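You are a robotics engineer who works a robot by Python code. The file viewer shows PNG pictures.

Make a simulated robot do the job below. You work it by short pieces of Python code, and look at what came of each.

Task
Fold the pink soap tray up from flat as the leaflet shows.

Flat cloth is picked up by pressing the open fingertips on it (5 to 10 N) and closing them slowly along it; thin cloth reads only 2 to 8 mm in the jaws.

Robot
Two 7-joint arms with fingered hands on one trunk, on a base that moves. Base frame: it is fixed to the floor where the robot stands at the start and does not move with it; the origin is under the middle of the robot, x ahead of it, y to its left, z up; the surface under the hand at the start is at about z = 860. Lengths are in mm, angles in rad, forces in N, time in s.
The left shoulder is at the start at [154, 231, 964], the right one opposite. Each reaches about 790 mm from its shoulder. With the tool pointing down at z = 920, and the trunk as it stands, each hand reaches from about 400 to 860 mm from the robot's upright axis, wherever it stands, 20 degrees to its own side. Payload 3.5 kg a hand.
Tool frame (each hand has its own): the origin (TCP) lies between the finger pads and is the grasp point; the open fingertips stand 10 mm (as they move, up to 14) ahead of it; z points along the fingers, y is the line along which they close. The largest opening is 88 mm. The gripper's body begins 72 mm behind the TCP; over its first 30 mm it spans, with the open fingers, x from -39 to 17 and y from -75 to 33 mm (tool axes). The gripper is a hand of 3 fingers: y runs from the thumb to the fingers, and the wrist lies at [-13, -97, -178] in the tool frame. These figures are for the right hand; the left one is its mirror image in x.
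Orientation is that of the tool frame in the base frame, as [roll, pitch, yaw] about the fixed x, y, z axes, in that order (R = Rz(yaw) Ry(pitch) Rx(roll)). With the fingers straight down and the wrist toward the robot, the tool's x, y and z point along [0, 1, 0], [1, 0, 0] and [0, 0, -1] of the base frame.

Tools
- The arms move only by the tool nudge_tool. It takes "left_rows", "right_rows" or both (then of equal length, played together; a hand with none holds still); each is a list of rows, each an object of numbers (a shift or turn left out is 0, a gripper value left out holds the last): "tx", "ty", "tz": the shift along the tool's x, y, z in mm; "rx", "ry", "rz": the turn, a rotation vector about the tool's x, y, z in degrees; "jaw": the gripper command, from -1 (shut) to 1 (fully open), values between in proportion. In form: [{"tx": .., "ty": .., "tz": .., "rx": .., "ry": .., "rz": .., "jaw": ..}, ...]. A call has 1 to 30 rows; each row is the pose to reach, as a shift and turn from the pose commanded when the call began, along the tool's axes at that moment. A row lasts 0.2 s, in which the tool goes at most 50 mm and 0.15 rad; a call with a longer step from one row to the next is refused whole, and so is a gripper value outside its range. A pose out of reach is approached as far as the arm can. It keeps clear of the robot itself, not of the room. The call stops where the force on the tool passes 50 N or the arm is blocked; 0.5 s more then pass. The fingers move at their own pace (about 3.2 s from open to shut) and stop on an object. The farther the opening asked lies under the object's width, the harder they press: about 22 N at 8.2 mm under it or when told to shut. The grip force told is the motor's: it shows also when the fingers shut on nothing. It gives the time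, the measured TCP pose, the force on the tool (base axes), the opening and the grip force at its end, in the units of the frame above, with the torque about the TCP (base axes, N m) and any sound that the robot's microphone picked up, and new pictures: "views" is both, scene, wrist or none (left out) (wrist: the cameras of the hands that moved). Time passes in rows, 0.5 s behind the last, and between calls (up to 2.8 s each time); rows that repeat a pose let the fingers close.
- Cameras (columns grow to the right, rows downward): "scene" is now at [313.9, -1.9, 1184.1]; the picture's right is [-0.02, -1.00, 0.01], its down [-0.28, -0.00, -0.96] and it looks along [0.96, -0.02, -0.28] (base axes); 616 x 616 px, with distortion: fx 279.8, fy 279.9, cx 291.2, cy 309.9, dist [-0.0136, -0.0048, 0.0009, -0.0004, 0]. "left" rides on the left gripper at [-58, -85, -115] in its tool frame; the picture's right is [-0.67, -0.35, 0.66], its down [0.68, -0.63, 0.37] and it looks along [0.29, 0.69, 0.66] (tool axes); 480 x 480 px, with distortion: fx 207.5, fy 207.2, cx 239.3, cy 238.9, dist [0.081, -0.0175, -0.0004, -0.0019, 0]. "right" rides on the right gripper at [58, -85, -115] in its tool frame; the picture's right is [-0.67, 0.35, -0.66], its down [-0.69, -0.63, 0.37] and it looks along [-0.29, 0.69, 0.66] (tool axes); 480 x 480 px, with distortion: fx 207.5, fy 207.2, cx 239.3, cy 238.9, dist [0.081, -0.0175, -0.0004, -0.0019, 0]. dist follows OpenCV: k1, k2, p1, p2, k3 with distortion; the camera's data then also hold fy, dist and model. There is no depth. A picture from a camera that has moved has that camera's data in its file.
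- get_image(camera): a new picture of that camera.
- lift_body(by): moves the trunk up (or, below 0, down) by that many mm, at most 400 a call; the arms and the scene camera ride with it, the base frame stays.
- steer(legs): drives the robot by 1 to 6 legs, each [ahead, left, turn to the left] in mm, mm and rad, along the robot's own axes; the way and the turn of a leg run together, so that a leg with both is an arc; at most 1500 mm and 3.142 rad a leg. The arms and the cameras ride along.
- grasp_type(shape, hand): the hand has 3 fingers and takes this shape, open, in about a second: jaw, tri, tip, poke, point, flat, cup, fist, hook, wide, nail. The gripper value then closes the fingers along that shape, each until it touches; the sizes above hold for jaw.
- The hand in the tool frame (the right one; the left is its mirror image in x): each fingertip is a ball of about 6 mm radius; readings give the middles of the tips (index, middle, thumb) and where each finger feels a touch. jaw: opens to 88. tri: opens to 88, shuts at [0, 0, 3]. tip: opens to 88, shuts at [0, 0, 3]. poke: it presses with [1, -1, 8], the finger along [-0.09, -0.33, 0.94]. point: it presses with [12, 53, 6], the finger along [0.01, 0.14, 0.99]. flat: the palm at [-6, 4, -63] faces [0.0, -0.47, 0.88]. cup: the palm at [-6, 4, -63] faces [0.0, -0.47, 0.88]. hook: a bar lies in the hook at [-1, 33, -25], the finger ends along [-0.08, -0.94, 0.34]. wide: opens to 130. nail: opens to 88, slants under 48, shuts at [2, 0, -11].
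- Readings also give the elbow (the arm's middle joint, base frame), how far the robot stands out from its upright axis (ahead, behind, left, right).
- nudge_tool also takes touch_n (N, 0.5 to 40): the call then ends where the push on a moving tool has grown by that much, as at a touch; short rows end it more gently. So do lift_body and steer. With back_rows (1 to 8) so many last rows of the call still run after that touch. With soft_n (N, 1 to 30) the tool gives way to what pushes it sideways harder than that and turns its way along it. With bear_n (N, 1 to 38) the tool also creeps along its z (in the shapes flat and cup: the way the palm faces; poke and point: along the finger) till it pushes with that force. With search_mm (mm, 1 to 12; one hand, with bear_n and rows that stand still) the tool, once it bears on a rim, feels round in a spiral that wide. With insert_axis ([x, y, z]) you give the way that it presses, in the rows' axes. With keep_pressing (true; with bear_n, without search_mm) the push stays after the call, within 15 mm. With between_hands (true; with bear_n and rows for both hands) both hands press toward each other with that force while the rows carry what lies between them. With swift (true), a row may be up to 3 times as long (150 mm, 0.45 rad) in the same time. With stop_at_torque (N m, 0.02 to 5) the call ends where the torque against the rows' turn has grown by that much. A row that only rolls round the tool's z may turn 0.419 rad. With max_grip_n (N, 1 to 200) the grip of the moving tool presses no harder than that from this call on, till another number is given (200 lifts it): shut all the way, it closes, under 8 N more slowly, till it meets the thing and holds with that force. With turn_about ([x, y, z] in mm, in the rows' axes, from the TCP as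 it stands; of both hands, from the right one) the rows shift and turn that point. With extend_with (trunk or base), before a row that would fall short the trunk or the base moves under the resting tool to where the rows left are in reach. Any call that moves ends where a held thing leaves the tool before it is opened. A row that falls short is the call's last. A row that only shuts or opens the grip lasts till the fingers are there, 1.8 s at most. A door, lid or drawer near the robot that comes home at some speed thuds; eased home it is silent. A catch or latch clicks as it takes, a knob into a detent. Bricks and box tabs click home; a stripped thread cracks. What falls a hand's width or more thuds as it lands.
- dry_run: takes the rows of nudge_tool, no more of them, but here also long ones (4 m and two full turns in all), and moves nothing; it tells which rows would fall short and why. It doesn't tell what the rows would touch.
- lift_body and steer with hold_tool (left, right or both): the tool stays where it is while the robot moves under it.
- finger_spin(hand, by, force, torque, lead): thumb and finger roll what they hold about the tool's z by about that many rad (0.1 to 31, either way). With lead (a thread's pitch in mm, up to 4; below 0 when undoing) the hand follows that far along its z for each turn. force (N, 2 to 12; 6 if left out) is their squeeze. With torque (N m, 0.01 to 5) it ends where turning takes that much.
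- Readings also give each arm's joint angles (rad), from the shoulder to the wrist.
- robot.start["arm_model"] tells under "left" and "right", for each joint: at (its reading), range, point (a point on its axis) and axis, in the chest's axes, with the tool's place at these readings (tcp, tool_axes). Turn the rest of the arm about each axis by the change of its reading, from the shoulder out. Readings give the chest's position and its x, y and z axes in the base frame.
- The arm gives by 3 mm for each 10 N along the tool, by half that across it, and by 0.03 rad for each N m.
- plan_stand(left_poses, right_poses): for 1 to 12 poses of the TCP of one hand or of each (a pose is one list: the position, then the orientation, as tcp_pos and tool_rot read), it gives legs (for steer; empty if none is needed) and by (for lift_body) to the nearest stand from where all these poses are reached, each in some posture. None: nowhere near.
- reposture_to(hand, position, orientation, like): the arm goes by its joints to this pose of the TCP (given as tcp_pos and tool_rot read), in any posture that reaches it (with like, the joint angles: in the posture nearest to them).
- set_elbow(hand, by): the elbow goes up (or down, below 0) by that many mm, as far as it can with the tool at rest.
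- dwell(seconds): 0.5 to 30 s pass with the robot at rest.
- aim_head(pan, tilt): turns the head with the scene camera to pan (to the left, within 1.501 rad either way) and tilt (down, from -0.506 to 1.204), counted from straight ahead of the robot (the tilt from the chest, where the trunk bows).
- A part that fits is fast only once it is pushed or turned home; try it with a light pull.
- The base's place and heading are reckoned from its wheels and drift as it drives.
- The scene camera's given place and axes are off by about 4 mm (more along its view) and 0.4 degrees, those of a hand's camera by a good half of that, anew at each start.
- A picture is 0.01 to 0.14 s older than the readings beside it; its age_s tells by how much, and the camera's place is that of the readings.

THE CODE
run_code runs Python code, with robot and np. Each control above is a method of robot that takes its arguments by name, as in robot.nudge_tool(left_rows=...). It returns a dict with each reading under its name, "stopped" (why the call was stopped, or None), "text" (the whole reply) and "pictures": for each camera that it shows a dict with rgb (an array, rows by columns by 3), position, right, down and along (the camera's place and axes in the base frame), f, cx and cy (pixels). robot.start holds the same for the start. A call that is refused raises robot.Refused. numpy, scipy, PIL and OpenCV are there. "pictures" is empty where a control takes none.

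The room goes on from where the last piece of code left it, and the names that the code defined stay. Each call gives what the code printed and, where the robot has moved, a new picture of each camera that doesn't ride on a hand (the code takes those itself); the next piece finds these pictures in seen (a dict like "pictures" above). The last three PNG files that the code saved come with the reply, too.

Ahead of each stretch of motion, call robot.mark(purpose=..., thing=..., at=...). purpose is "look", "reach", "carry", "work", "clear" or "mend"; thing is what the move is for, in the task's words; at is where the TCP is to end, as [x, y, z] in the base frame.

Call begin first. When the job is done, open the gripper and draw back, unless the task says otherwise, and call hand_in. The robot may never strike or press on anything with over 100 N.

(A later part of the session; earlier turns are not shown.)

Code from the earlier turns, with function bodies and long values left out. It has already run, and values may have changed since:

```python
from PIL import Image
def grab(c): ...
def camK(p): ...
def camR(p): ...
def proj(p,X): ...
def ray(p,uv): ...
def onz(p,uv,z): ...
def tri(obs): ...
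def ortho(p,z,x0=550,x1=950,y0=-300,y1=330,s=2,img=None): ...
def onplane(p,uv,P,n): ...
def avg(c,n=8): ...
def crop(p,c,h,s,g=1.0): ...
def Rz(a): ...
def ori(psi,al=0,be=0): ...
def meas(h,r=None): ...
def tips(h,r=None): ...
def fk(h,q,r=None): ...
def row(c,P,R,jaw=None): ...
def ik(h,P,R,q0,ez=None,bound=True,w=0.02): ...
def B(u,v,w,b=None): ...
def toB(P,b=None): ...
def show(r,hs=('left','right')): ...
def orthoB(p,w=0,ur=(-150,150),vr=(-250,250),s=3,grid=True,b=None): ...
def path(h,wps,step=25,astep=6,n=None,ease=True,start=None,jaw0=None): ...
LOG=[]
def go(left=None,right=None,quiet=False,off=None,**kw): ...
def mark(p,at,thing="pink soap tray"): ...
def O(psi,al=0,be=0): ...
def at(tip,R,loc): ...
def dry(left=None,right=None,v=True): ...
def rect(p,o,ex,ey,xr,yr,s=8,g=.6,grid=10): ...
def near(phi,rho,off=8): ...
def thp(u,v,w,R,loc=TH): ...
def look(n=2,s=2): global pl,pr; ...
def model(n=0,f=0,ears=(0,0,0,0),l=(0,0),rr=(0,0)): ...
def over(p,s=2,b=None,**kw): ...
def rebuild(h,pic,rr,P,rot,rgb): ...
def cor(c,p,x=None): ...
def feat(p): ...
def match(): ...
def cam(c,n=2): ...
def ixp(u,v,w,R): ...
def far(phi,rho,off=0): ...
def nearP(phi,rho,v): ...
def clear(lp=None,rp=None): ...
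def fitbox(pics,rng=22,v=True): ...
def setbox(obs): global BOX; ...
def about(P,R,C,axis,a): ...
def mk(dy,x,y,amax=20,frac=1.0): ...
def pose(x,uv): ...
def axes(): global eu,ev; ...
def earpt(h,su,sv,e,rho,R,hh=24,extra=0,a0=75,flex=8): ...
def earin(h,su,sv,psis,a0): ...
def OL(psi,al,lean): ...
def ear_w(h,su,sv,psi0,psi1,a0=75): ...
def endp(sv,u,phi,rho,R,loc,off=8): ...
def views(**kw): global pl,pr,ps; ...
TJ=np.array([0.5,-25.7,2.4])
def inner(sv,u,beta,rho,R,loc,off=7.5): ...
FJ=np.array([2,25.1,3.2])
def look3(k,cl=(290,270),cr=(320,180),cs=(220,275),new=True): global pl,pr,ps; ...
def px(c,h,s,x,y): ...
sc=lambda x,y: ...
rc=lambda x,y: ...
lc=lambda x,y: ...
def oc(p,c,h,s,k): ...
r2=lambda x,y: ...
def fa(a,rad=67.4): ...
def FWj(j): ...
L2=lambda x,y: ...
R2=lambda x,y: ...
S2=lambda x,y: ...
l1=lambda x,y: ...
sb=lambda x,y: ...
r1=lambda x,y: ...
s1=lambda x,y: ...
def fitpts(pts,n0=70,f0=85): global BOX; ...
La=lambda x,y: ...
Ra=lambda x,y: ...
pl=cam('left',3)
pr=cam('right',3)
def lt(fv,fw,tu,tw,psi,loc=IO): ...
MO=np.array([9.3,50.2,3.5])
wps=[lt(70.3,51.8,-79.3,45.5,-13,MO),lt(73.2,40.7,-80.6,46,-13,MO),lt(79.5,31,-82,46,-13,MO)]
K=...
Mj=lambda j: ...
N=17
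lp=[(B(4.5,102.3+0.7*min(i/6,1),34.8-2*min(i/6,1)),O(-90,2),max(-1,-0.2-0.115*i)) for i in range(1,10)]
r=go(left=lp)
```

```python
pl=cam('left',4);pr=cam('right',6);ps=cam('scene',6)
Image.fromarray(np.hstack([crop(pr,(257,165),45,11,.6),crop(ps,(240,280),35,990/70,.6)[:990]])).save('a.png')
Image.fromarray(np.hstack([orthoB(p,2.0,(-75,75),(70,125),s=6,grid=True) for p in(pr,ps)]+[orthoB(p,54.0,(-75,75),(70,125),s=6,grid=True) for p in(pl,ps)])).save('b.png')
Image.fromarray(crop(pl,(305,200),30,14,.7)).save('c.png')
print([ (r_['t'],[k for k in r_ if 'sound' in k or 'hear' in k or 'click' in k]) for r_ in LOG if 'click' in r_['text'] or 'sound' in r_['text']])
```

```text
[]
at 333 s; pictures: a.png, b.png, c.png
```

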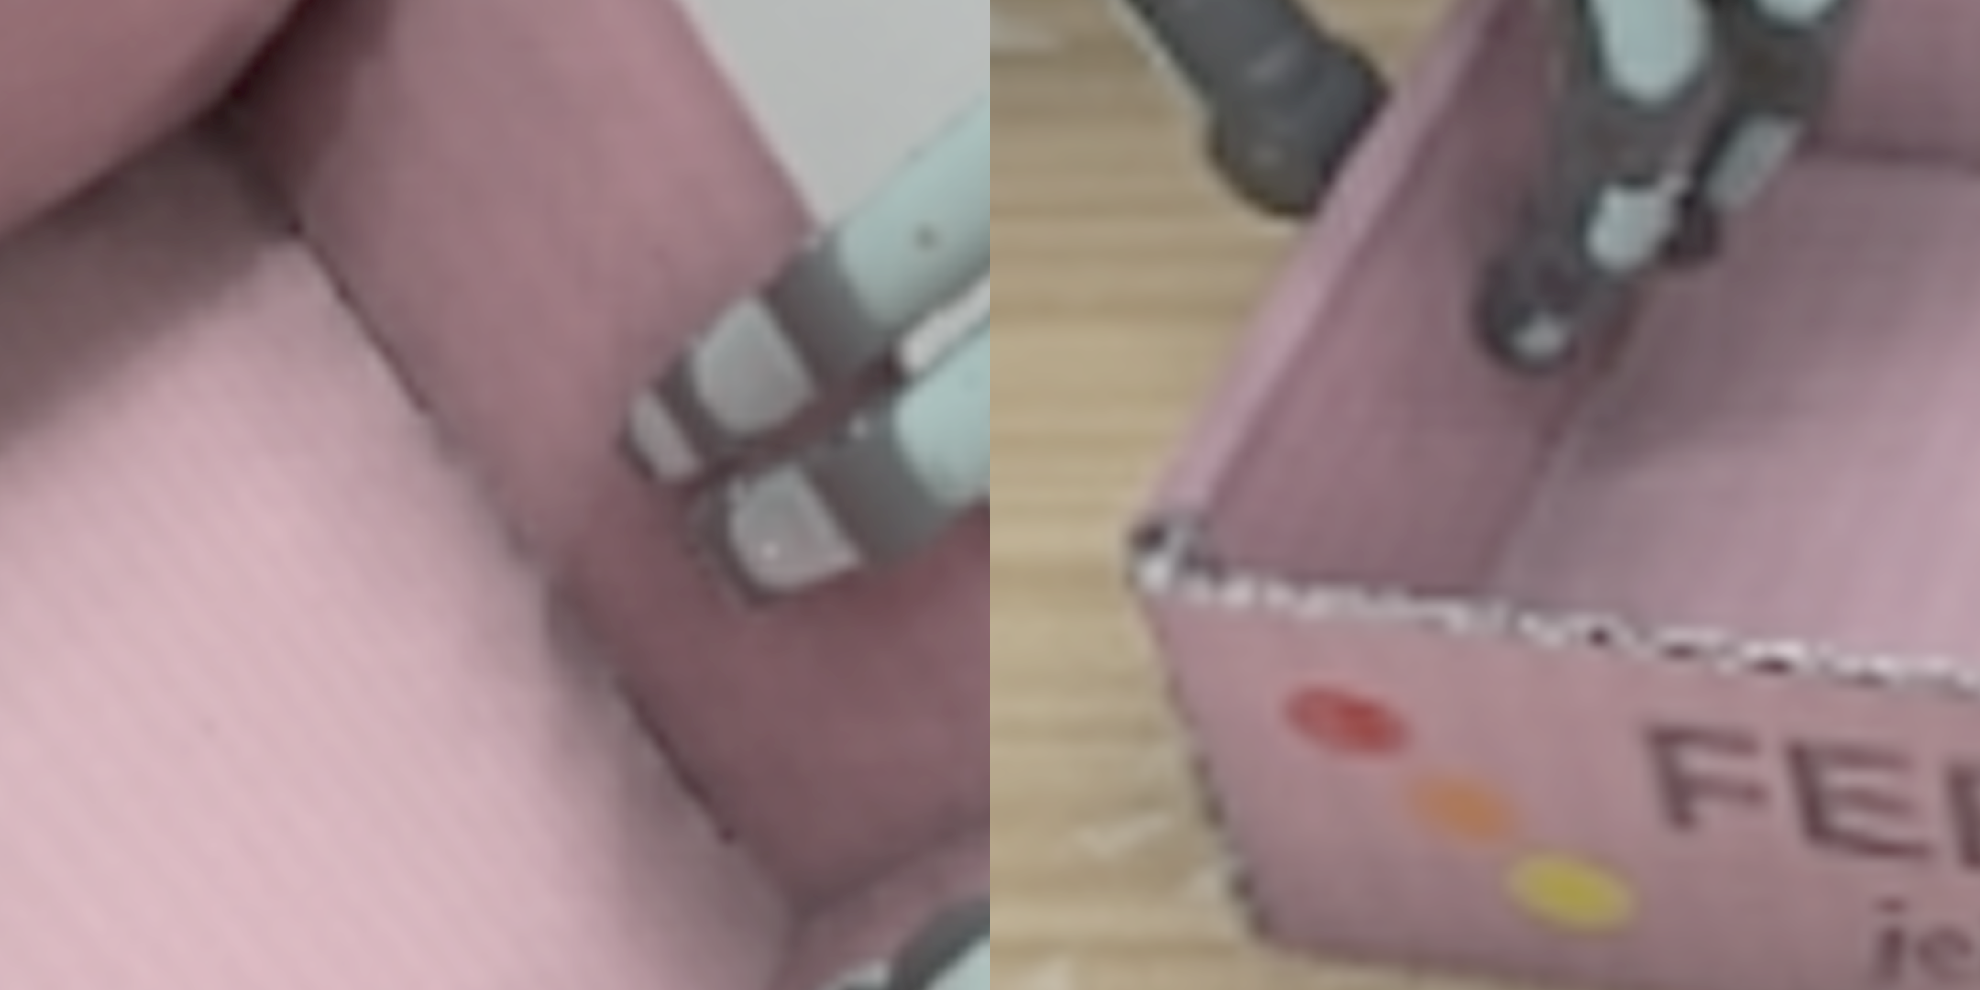

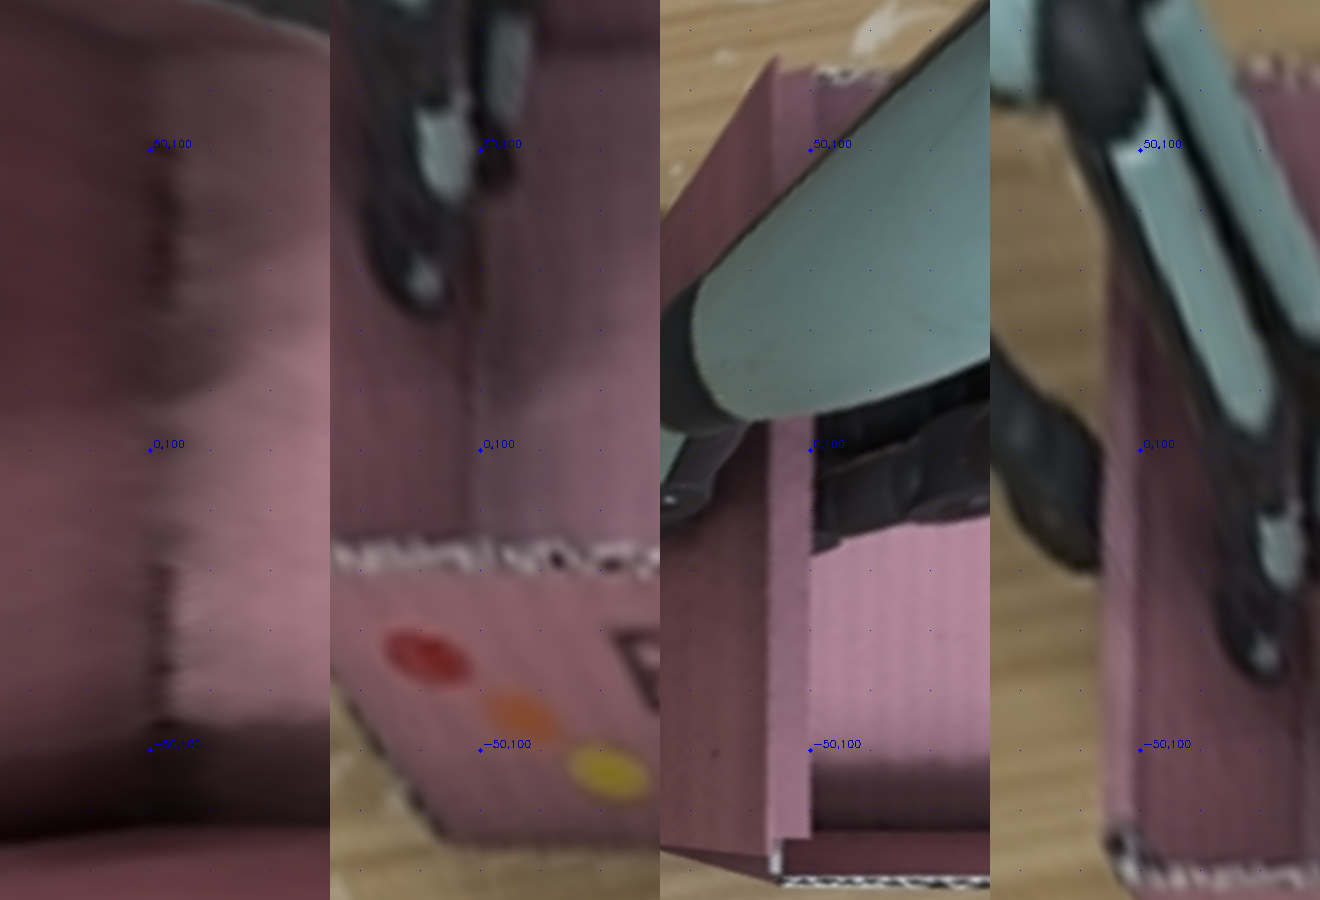

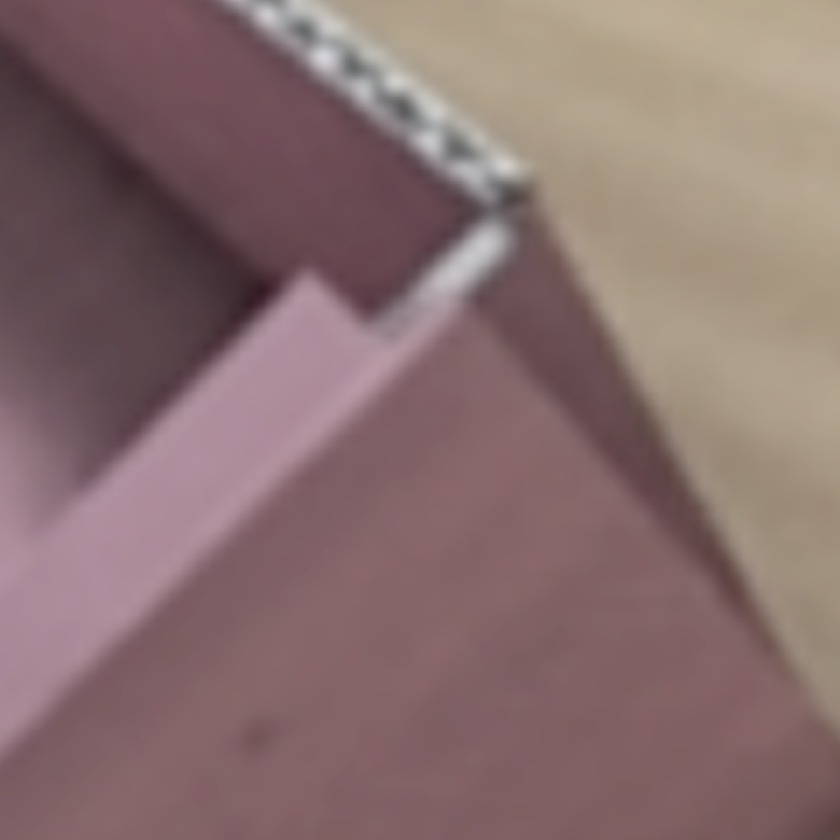

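```python
P,R=meas('left'); lp=[]
for i in range(1,11):
    lp.append((P,O(-90,2+8*min(i/6,1))))
mark('work',P-[0,0,3]); r=go(left=lp,bear_n=14); print(r['text'][-200:])
pl=cam('left',3);pr=cam('right',4);ps=cam('scene',4)
Image.fromarray(np.hstack([crop(pr,(257,165),45,11,.6),crop(ps,(240,280),35,990/70,.6)[:990]])).save('a.png')
Image.fromarray(np.hstack([orthoB(p,2.0,(-75,75),(70,125),s=6,grid=True) for p in(pr,ps)]+[orthoB(p,54.0,(-75,75),(70,125),s=6,grid=True) for p in(pl,ps)])).save('b.png')
```

```text
t 335.7 stopped: None
left P [620.2 126.  889.6] box [  7.  103.3  30.1] rot [-2.973, -0.002, -0.115] F [0.3, 1.7, 12.7] T [-0.05, 0.02, 0.04] w 8.7 g 21.7
   tips [[-7.4, 6.4, 1.8], [8.6, 8.7, 0.5], [-0.9, -6.4, 0.7]] box [[-0.4, 97.3, 27.2], [15.6, 94.8, 28.2], [6.2, 109.8, 30.5]]
   q [1.749, 0.838, -0.648, 1.318, 2.494, -2.201, -0.002] elbow [433.5, 345.2, 950.3]
   left_mean force : [1.42, 1.59, 14.28]
   left_touch : [[-6.9, 4.3, 1.5], [9.2, 4.2, 2.4], [-1.0, -3.0, -0.6]]
   right_mean force : [1.22, 0.31, 9.09]
   right_still pressing with : 9
   right_touch : [[6.0, 0.3, 2.7], [-8.9, -0.2, 1.5], [1.5, -1.1, -0.1]]
   left joints allow a turn about the tool's z of : [0.349, -3.142]
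0.002]
stands out: [692.0, 246.0, 424.0, 439.0]
chest position: [94.4, -0.3, 957.6]
chest axes: [[0.9147, 0.0, -0.4042], [-0.0001, 1.0, -0.0002], [0.4042, 0.0002, 0.9147]]
head pan, tilt: [0.098, 0.4]
at 336 s; pictures: scene, a.png, b.png
```

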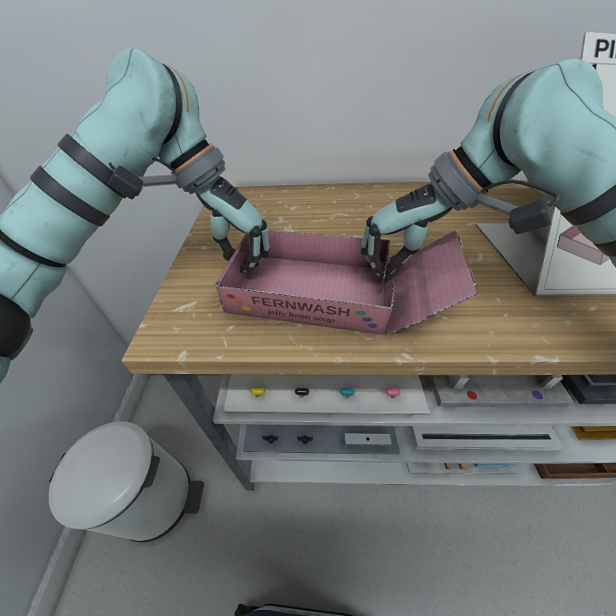

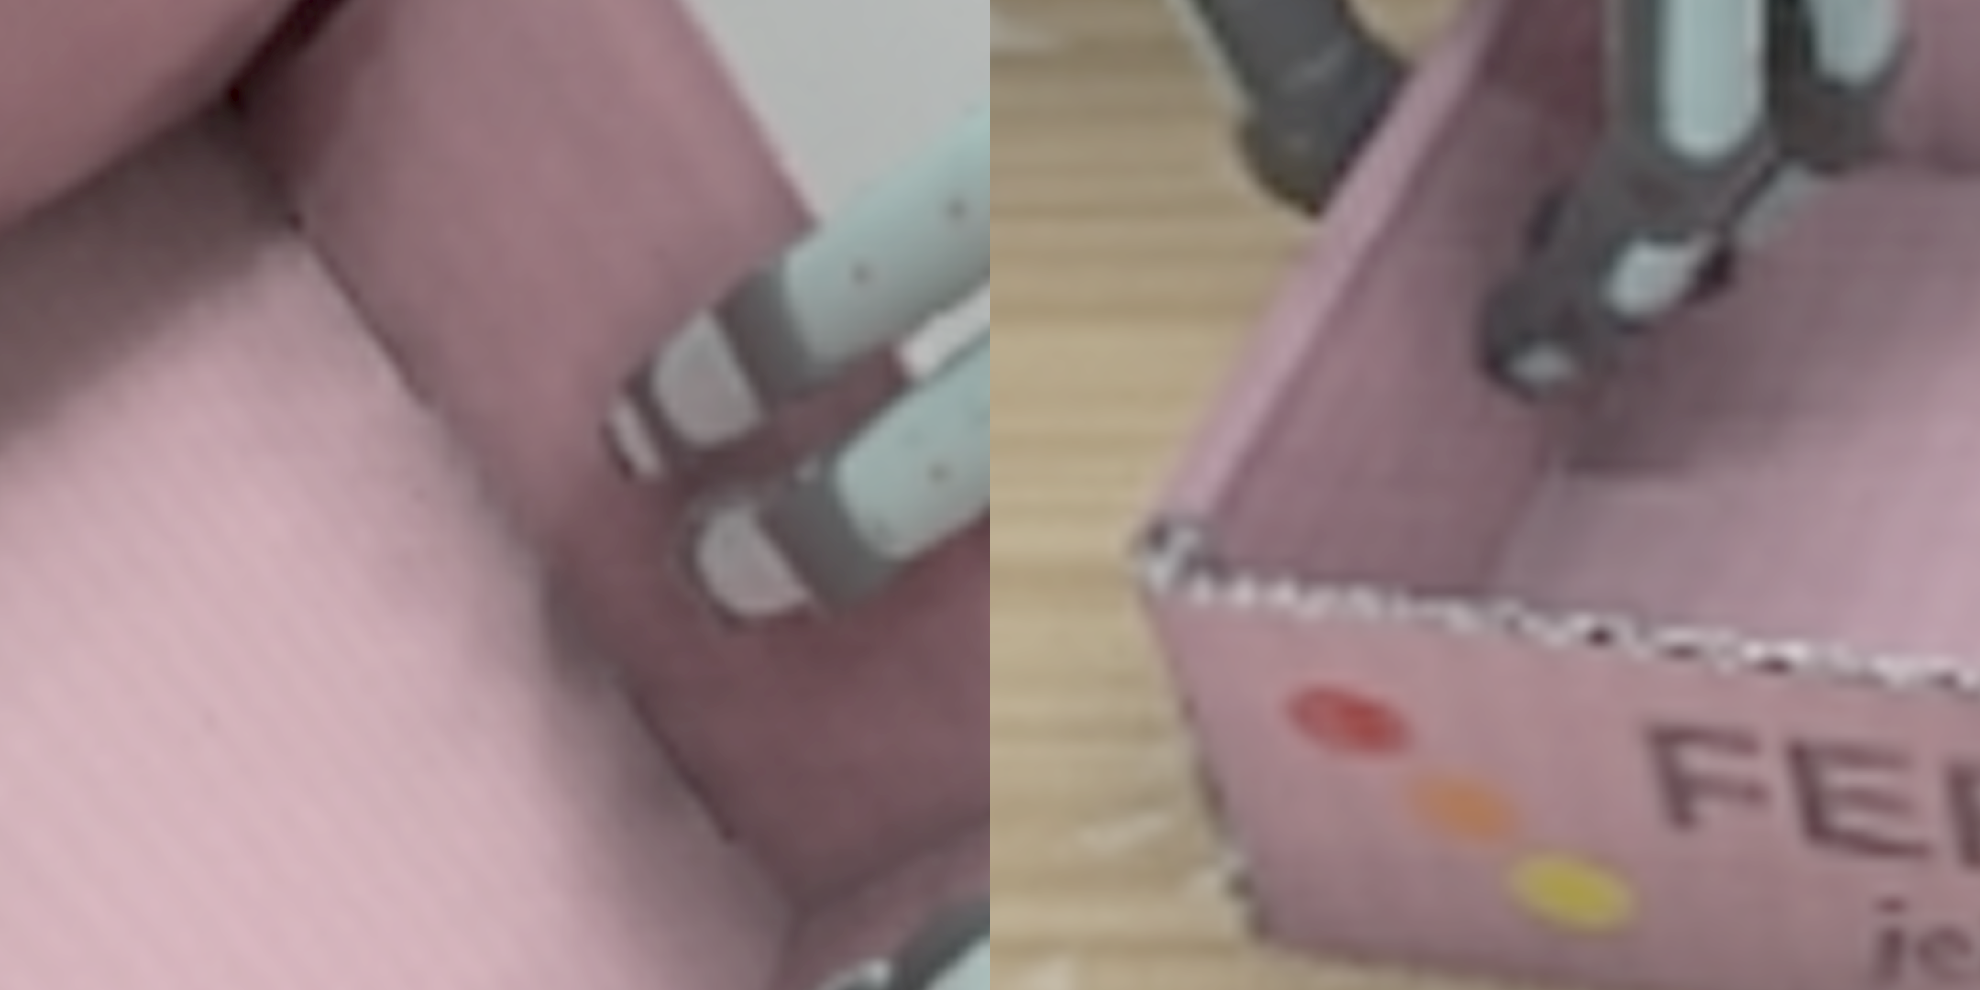

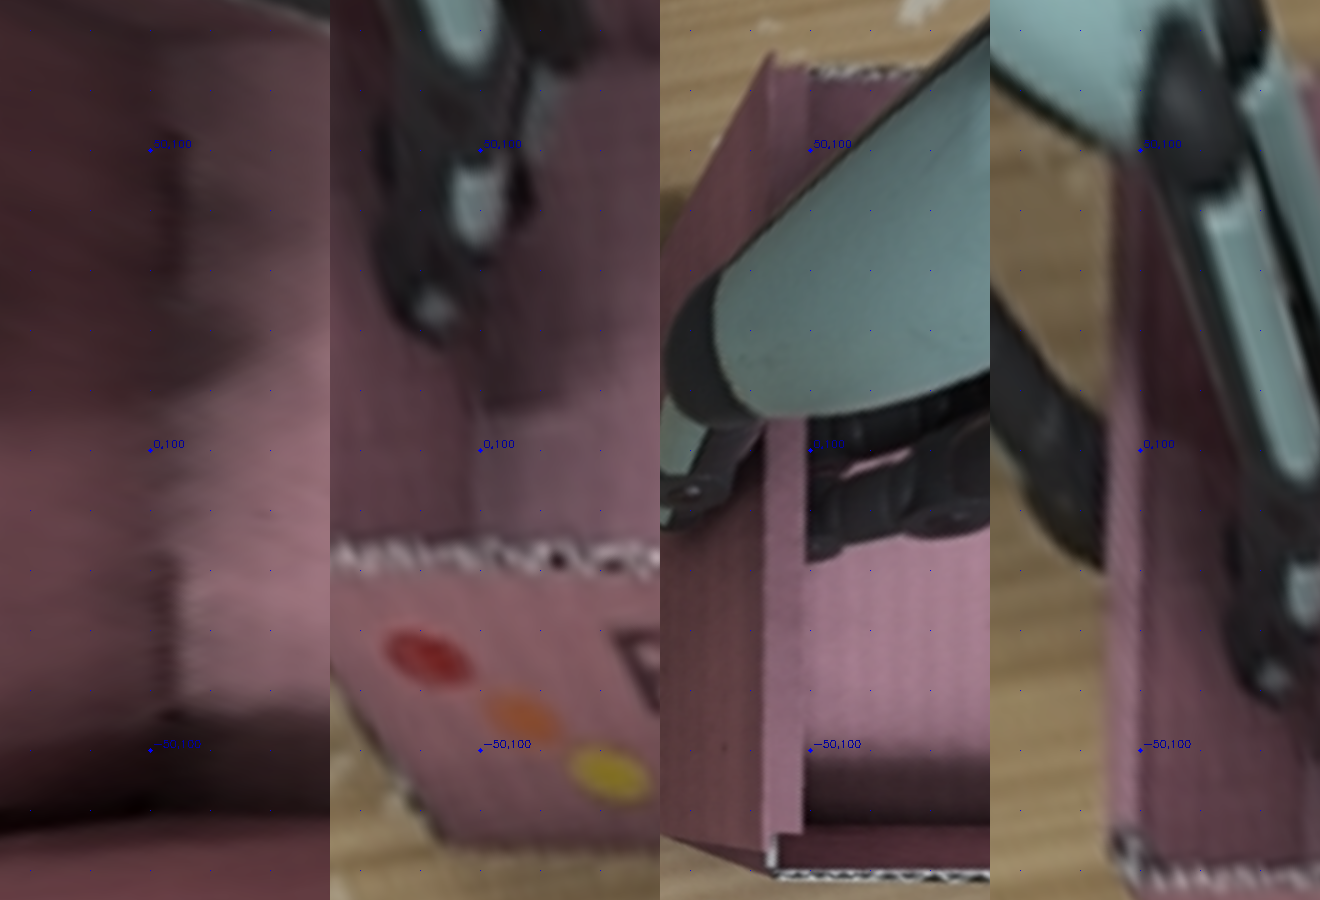

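```python
print(LOG[-1]['text']); print('----'); print(LOG[-2]['text']); print('----')
g=robot.get_image(camera='scene'); print(g['text'],g['taken'])
```

```text
t: 335.7
left_tcp_pos: [620.2, 126.0, 889.6]
left_tool_rot: [-2.973, -0.002, -0.115]
left_force: [0.3, 1.7, 12.7]
left_mean force: [1.42, 1.59, 14.28]
left_torque: [-0.05, 0.02, 0.04]
left_grip_width: 8.7
left_grasp_force: 21.7
left_shape: jaw
left_fingertips: [[-7.4, 6.4, 1.8], [8.6, 8.7, 0.5], [-0.9, -6.4, 0.7]]
left_touch: [[-6.9, 4.3, 1.5], [9.2, 4.2, 2.4], [-1.0, -3.0, -0.6]]
left_joint angles: [1.749, 0.838, -0.648, 1.318, 2.494, -2.201, -0.002]
left_elbow: [433.5, 345.2, 950.3]
right_tcp_pos: [615.6, -78.1, 890.5]
right_tool_rot: [3.138, 0.061, 3.049]
right_force: [3.5, -0.3, 9.5]
right_mean force: [1.22, 0.31, 9.09]
right_still pressing with: 9
right_torque: [0.06, -0.01, 0.04]
right_grip_width: 0.4
right_grasp_force: 21.6
right_shape: wide
right_fingertips: [[6.0, 3.5, 3.2], [-9.1, 2.6, 1.2], [0.3, -4.9, 1.0]]
right_touch: [[6.0, 0.3, 2.7], [-8.9, -0.2, 1.5], [1.5, -1.1, -0.1]]
right_joint angles: [1.707, 0.89, -0.689, 1.496, 2.264, -1.758, 0.017]
right_elbow: [426.2, -361.3, 947.5]
left joints allow a turn about the tool's z of: [0.349, -3.142]
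trunk travel left (down, up): [-57.0, 398.0]
robot x, y, heading: [1.3, -0.8, -0.002]
stands out: [692.0, 246.0, 424.0, 439.0]
chest position: [94.4, -0.3, 957.6]
chest axes: [[0.9147, 0.0, -0.4042], [-0.0001, 1.0, -0.0002], [0.4042, 0.0002, 0.9147]]
head pan, tilt: [0.098, 0.4]
----
t: 332.9
left_tcp_pos: [619.4, 126.6, 891.5]
left_tool_rot: [-3.108, -0.003, -0.113]
left_force: [-0.2, 1.3, 1.0]
left_mean force: [-0.17, -1.38, 0.95]
left_torque: [-0.07, 0.0, 0.03]
left_grip_width: 11.3
left_grasp_force: 21.5
left_shape: jaw
left_fingertips: [[-6.1, 10.2, 2.7], [8.9, 10.7, 2.5], [-0.4, -7.8, 1.0]]
left_touch: [[-5.8, 7.0, 2.3], [9.7, 6.6, 3.9], [-1.2, -3.3, 1.3]]
left_joint angles: [1.677, 0.848, -0.552, 1.328, 2.503, -2.136, -0.059]
left_elbow: [430.6, 356.0, 933.7]
right_tcp_pos: [616.0, -79.3, 891.2]
right_tool_rot: [3.14, 0.061, 3.049]
right_force: [-0.5, -0.2, 10.3]
right_mean force: [0.12, 0.55, 9.71]
right_still pressing with: 9
right_torque: [0.03, 0.03, 0.04]
right_grip_width: 0.1
right_grasp_force: 22.1
right_shape: wide
right_fingertips: [[6.3, 2.6, 2.7], [-8.1, 3.2, 3.0], [1.4, -5.3, 1.3]]
right_touch: [[6.2, 0.1, 3.2], [-8.5, -1.1, 2.9], [0.5, -1.6, 2.0]]
right_joint angles: [1.709, 0.89, -0.689, 1.499, 2.267, -1.759, 0.023]
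right_elbow: [426.9, -364.7, 944.0]
left joints allow a turn about the tool's z of: [0.349, -3.142]
trunk travel left (down, up): [-57.0, 398.0]
robot x, y, heading: [1.3, -0.8, -0.002]
stands out: [695.0, 246.0, 434.0, 439.0]
chest position: [95.4, 0.8, 956.1]
chest axes: [[0.9142, -0.0001, -0.4054], [0.0, 1.0, -0.0002], [0.4054, 0.0002, 0.9142]]
head pan, tilt: [0.098, 0.4]
----
taken
at 336 s; pictures: none, as the robot has not moved
```

```python
P,R=meas('left'); mark('work',P); r=go(left=[(P+R@[0,0,3.5],R)]*3,bear_n=12,keep_pressing=True)
K=dict(n=85,f=90,ears=(90,86,90,90),l=(90,180),rr=(45,3)); views(); obs=fitbox([pl,pr,ps],6)
```

```text
t 336.8 stopped: None
left P [620.1 125.9 889.2] box [  7.  103.2  29.7] rot [-2.973, -0.002, -0.115] F [1.1, 0.7, 13.3] T [-0.05, 0.01, 0.01] w 9.4 g 22.0
   tips [[-7.4, 6.4, 1.8], [9.6, 7.5, 0.4], [-0.9, -6.4, 0.7]] box [[-0.5, 97.2, 26.8], [16.5, 95.9, 28.1], [6.1, 109.6, 30.1]]
   q [1.747, 0.84, -0.649, 1.319, 2.494, -2.201, -0.002] elbow [432.9, 343.7, 949.7]
   left_mean force : [1.02, 1.13, 14.99]
   left_still pressing with : 12
   left_touch : [[-7.3, 3.6, 1.8], [10.3, 5.0, 1.5], [-1.6, -2.9, 0.6]]
   right_mean force : [2.03, -0.23, 9.34]
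   right_still pressing with : 9
   right_touch : [[7.0, 2.2, 3.4], [-7.9, 0.4, 2.8], [1.7, -0.5, 1.1]]
   left joints allow a turn about the tool's z of : [0.349, -3.142]
[]
at 337 s; pictures: scene, a.png, b.png
```

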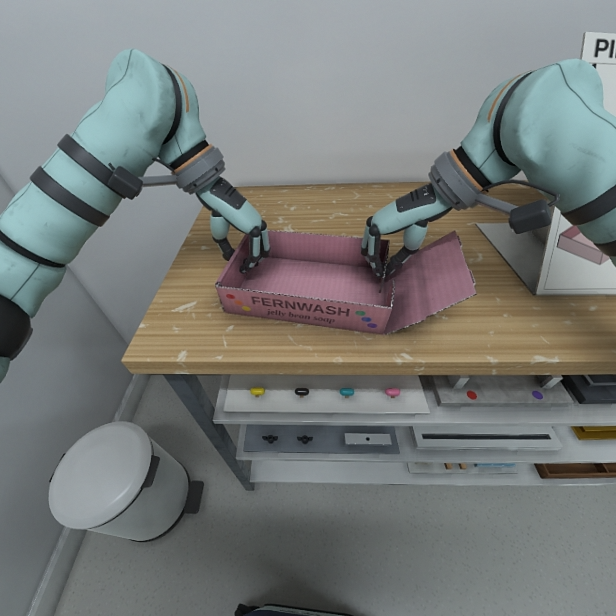

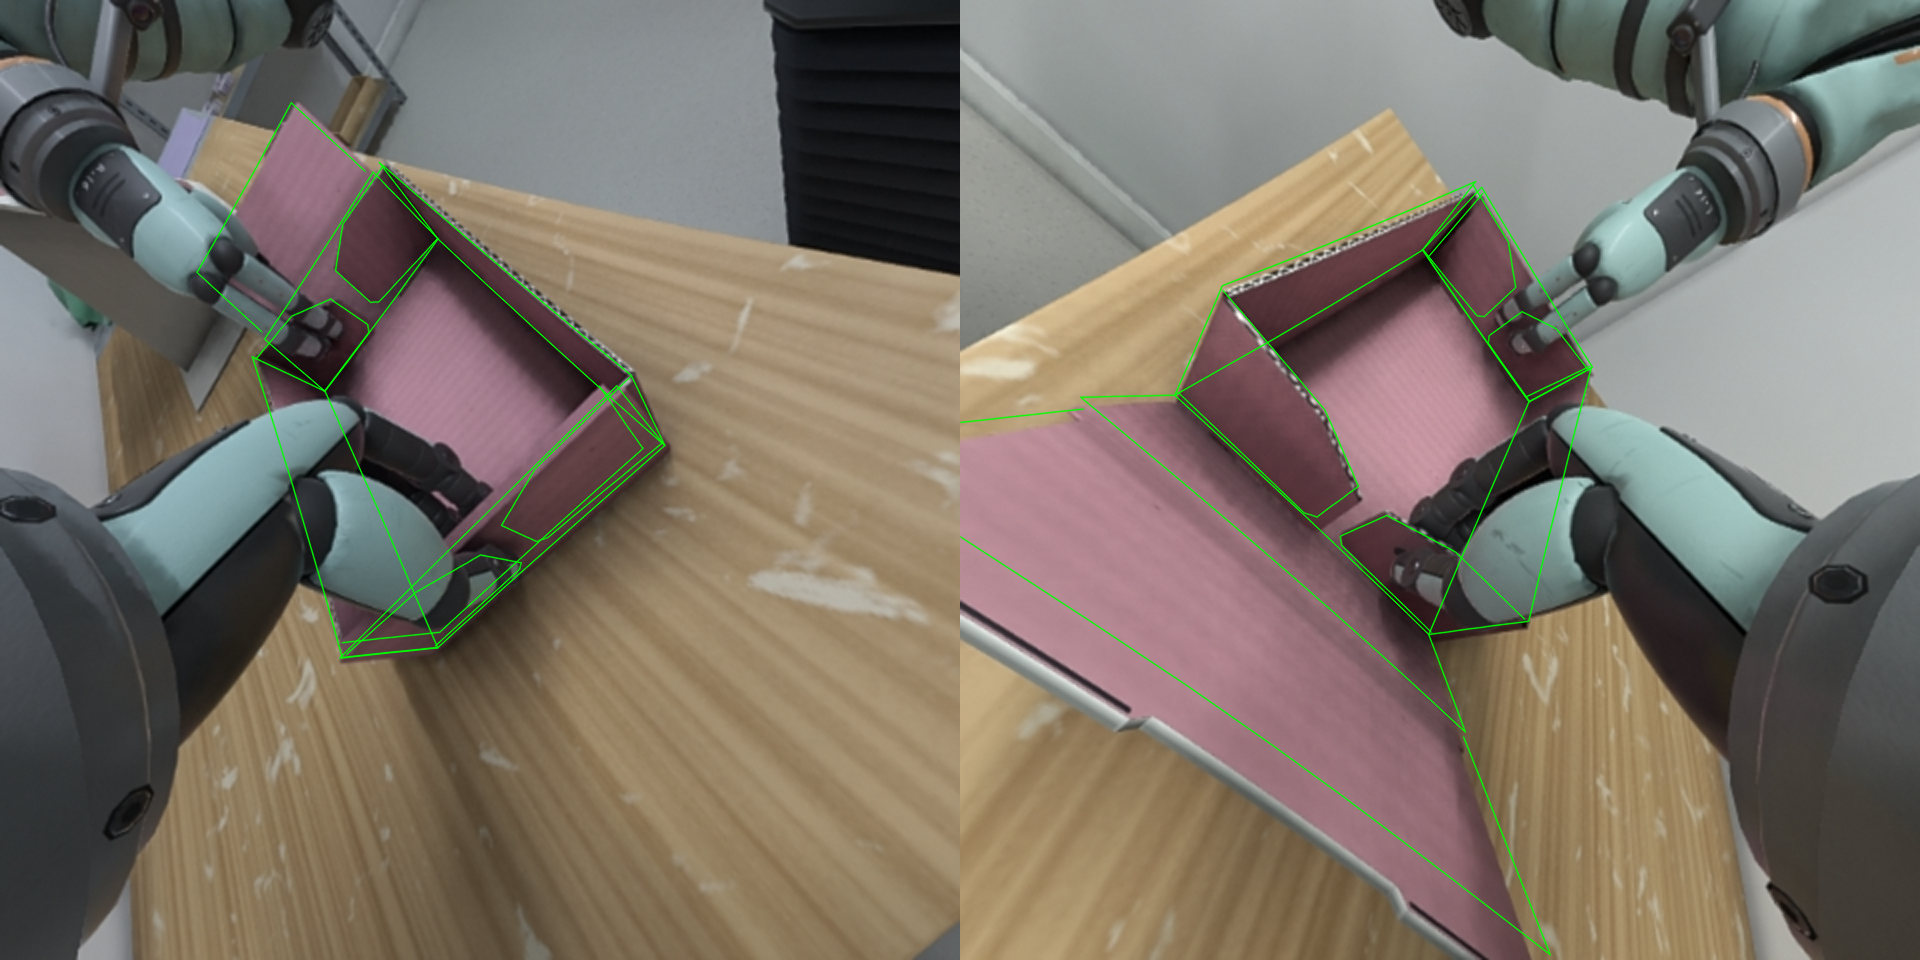

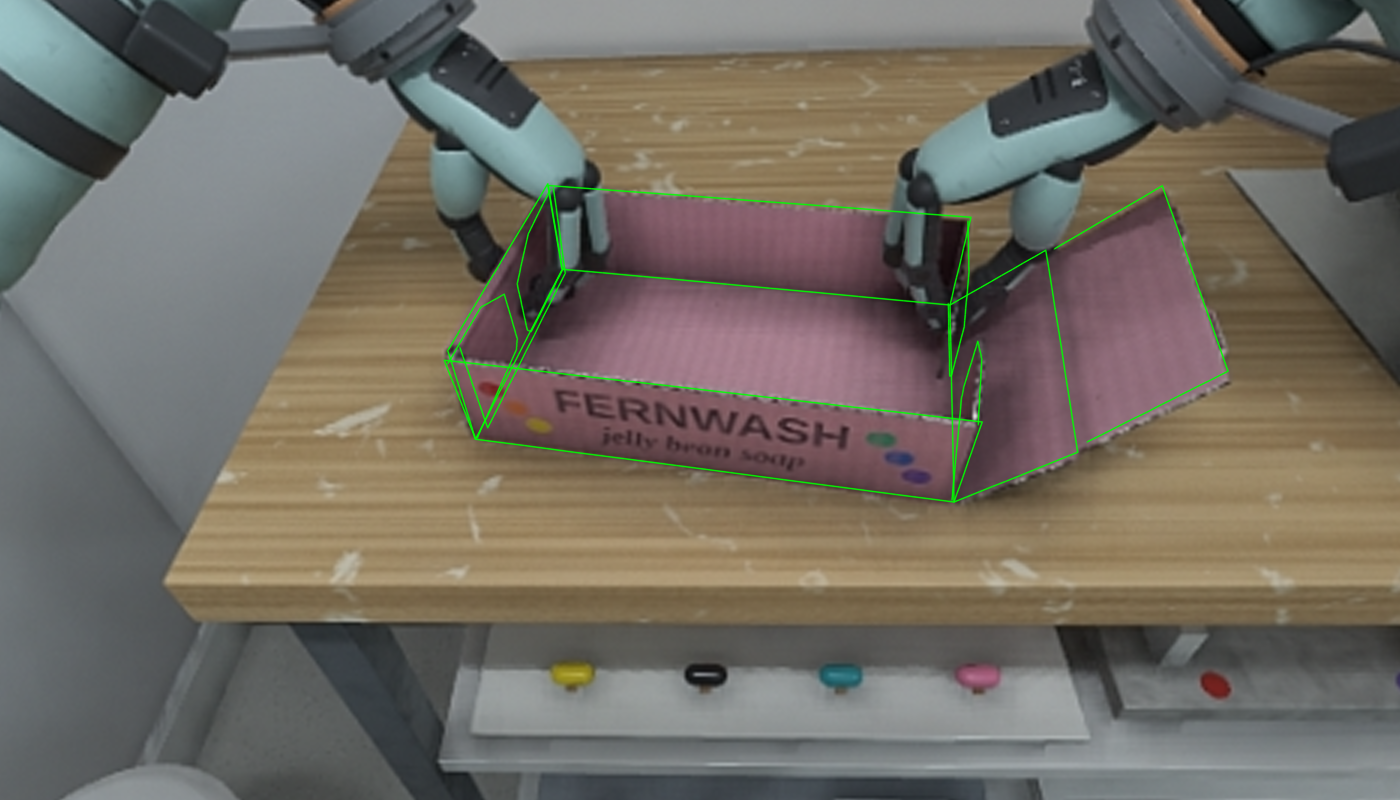

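```python
def grab(c):
    r=robot.get_image(camera=c)
    if r['text']!='taken': print('PIC TEXT:',r['text'])
    return r['pictures'][c]
FR=FJ*[-1,1,1]; TR=TJ*[-1,1,1]
P,R=meas('right')
rel=[(P,R,-0.8)]*3
rp=path('right',[(B(22,-104,62),OL(90,0,-2)),thp(12,-130,97,O(82,-6),FR),thp(5,-190,98,O(74,-14),FR),thp(3,-208,78,O(72,-19),FR),thp(2,-203,61,O(72,-20),FR)],step=20,astep=6)
rp=rel+[(x[0],x[1],-0.8 if i<2 else -0.41) for i,x in enumerate(rp)]
print(len(rp),clear(rp=rp)); print([(toB(x[0]+x[1]@FR).round(0).tolist()[1:],toB(x[0]+x[1]@TR).round(0).tolist()[1:]) for x in rp]); print('wrist',rp[-1][0]+rp[-1][1]@[-13,-97,-178])
dry(right=rp)
```

```text
16 [ 83.  83.  83.  82.  83.  88. 103. 123. 140. 156. 174. 194. 209. 219. 217. 213.]
[([-75.0, 28.0], [-126.0, 29.0]), ([-75.0, 28.0], [-126.0, 29.0]), ([-75.0, 28.0], [-126.0, 29.0]), ([-76.0, 39.0], [-126.0, 39.0]), ([-77.0, 51.0], [-128.0, 52.0]), ([-81.0, 65.0], [-132.0, 65.0]), ([-94.0, 80.0], [-144.0, 78.0]), ([-111.0, 91.0], [-162.0, 89.0]), ([-128.0, 97.0], [-178.0, 92.0]), ([-143.0, 98.0], [-193.0, 92.0]), ([-161.0, 98.0], [-210.0, 90.0]), ([-180.0, 98.0], [-228.0, 88.0]), ([-196.0, 95.0], [-243.0, 83.0]), ([-207.0, 81.0], [-253.0, 66.0]), ([-207.0, 70.0], [-252.0, 54.0]), ([-203.0, 61.0], [-248.0, 44.0])]
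wrist [ 517.84 -343.27 1049.01]
every row is in reach
right fingertips at the last pose, as now bent (base frame): [[567.0, -193.0, 909.0], [579.0, -200.0, 909.0], [568.0, -203.0, 908.0]]
at 337 s; pictures: scene
```

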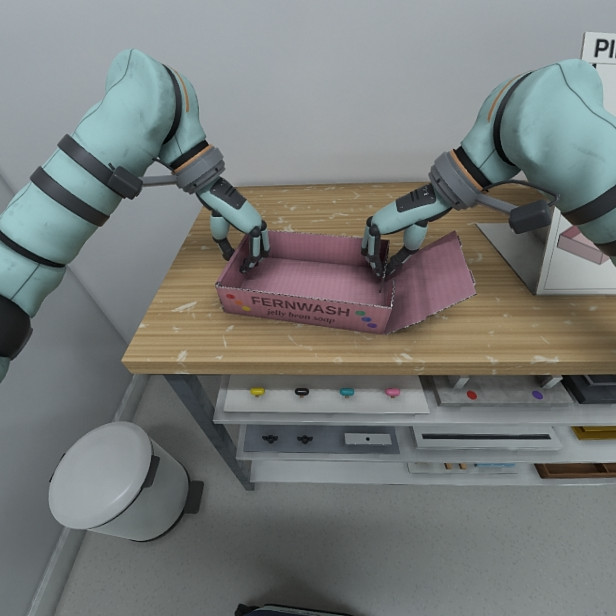

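```python
rp=[(P,R,-1.0),(P,R,-0.8),(P,R,-0.8)]+rp[3:]
mark('reach',rp[-1][0]); r=go(right=rp,off={'right':[0,0,-3]})
views(); obs=fitbox([pl,pr,ps],8)
```

```text
t 341.9 stopped: None
right P [ 571.  -200.5  914.1] box [  -5.3 -226.6   54.6] rot [2.797, -0.007, 2.714] F [0.8, 0.4, 0.2] T [-0.03, 0.03, -0.01] w 36.9 g 0.1
   tips [[5.3, 24.9, 3.0], [-8.4, 25.2, 2.9], [-0.5, -25.5, 2.9]] box [[-2.7, -201.8, 60.2], [10.4, -205.8, 60.3], [-12.0, -248.6, 43.3]]
   q [1.168, 1.346, -0.251, 1.866, 2.328, -1.321, -0.026] elbow [308.5, -491.8, 923.0]
   left_still pressing with : 12
   left_touch : [[-6.8, 3.9, 2.4], [9.3, 3.9, 2.5], [-1.9, -2.9, -0.4]]
   right joints allow a turn about the tool's z of : [2.094, -0.873]
[[  35.  -101.4   34.  -101.6    0.9]]
at 342 s; pictures: scene, a.png, b.png
```

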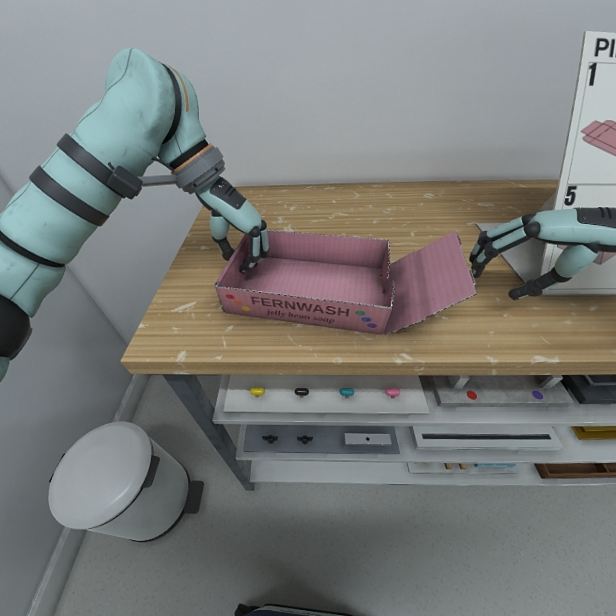

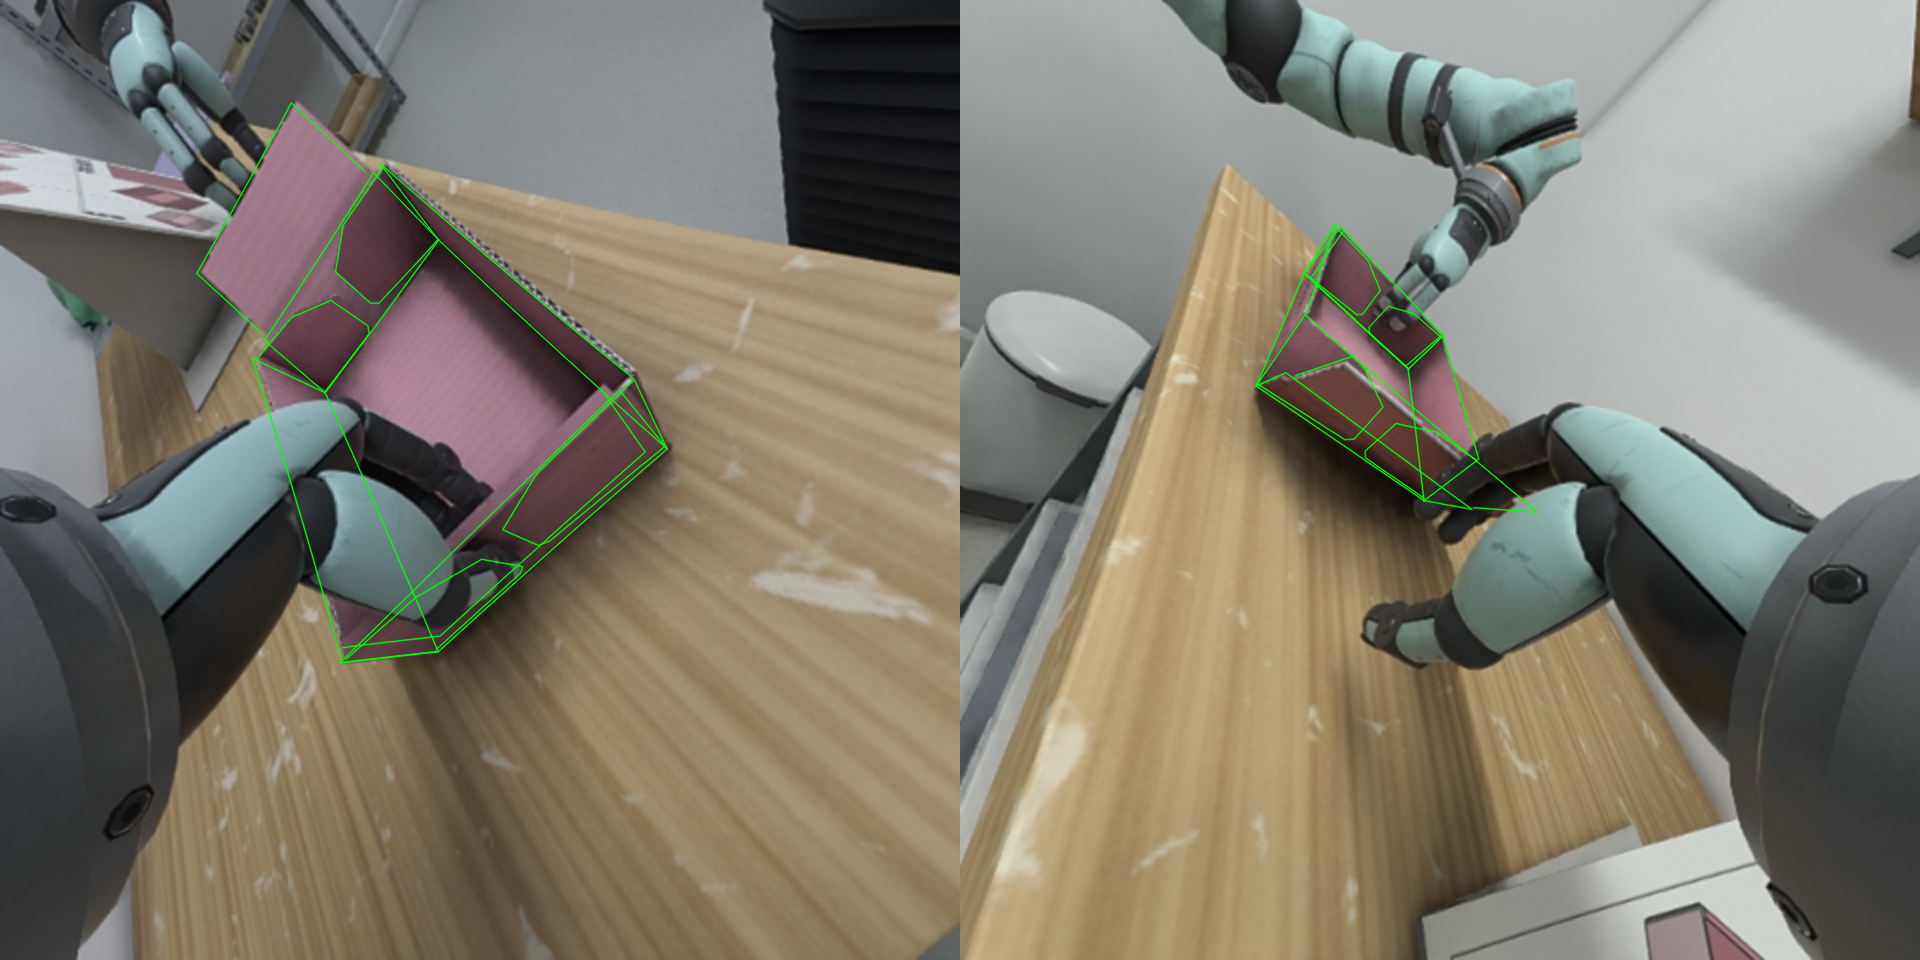

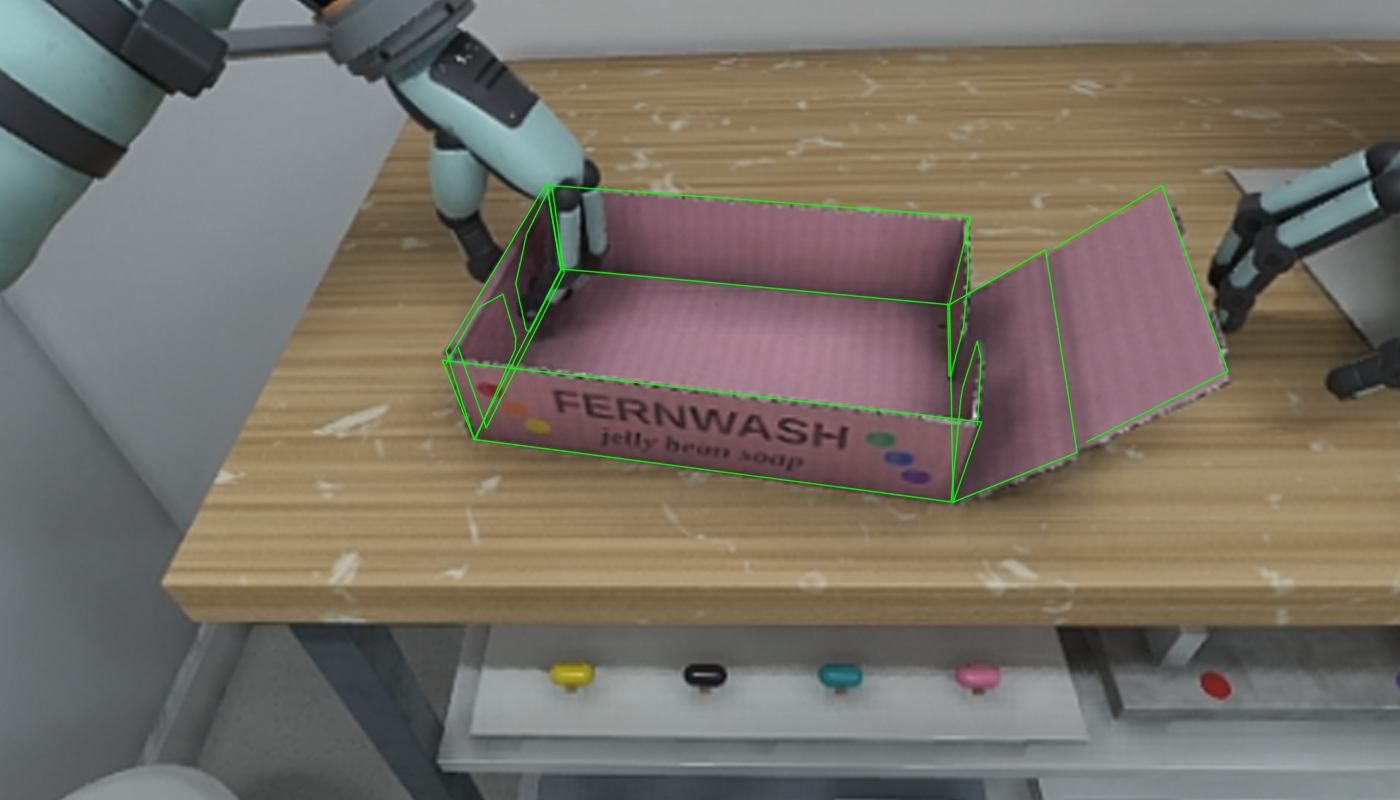

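```python
wps=[thp(2,-191,61,O(73,-20),FR),thp(1,-171,77,O(76,-20),FR),thp(0,-144,91,O(81,-20),FR),thp(0,-117,97,O(86,-20),FR),thp(0,-99,97,O(88,-19),FR),inner(-1,0,48,39,O(90,-17),FR),inner(-1,0,72,37,O(90,-14),FR)]
rp=path('right',wps,step=9)
print(len(rp),clear(rp=rp))
if dry(right=rp):
    mark('work',rp[-1][0]); r=go(right=rp)
    K=dict(n=85,f=87,ears=(90,92,90,92),l=(90,180),rr=(90,72)); views()
    Image.fromarray(np.hstack([crop(pl,(175,140),70,7,.7),crop(pr,(220,240),98,5,.7)])).save('c.png')
```

```text
21 [209. 204. 198. 193. 188. 182. 175. 168. 162. 156. 149. 143. 135. 127. 118. 109. 100.  94.  89.  85.  81.]
every row is in reach
right fingertips at the last pose, as now bent (base frame): [[586.0, -44.0, 935.0], [600.0, -46.0, 935.0], [586.0, -94.0, 923.0]]
t 346.6 stopped: None
right P [588.4 -69.3 931.6] box [ -2.7 -94.3  72.1] rot [2.893, 0.006, 3.035] F [-0.7, -0.5, 2.1] T [0.06, 0.0, -0.01] w 38.6 g 0.0
   tips [[3.7, 24.9, 3.3], [-8.4, 25.2, 2.9], [-0.5, -25.5, 2.9]] box [[-6.5, -69.4, 75.0], [5.5, -69.1, 75.5], [-2.0, -118.3, 63.0]]
   q [1.637, 0.967, -0.581, 1.616, 2.347, -1.571, 0.005] elbow [412.8, -387.4, 935.5]
   left_still pressing with : 12
   left_touch : [[-5.6, 4.1, 1.1], [10.1, 4.1, 1.3], [-1.1, -3.5, 0.2]]
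   right_touch : [[6.6, 25.0, 10.8], None, None]
   right joints allow a turn about the tool's z of : [2.967, -0.698]
at 347 s; pictures: scene, a.png, b.png, c.png
```

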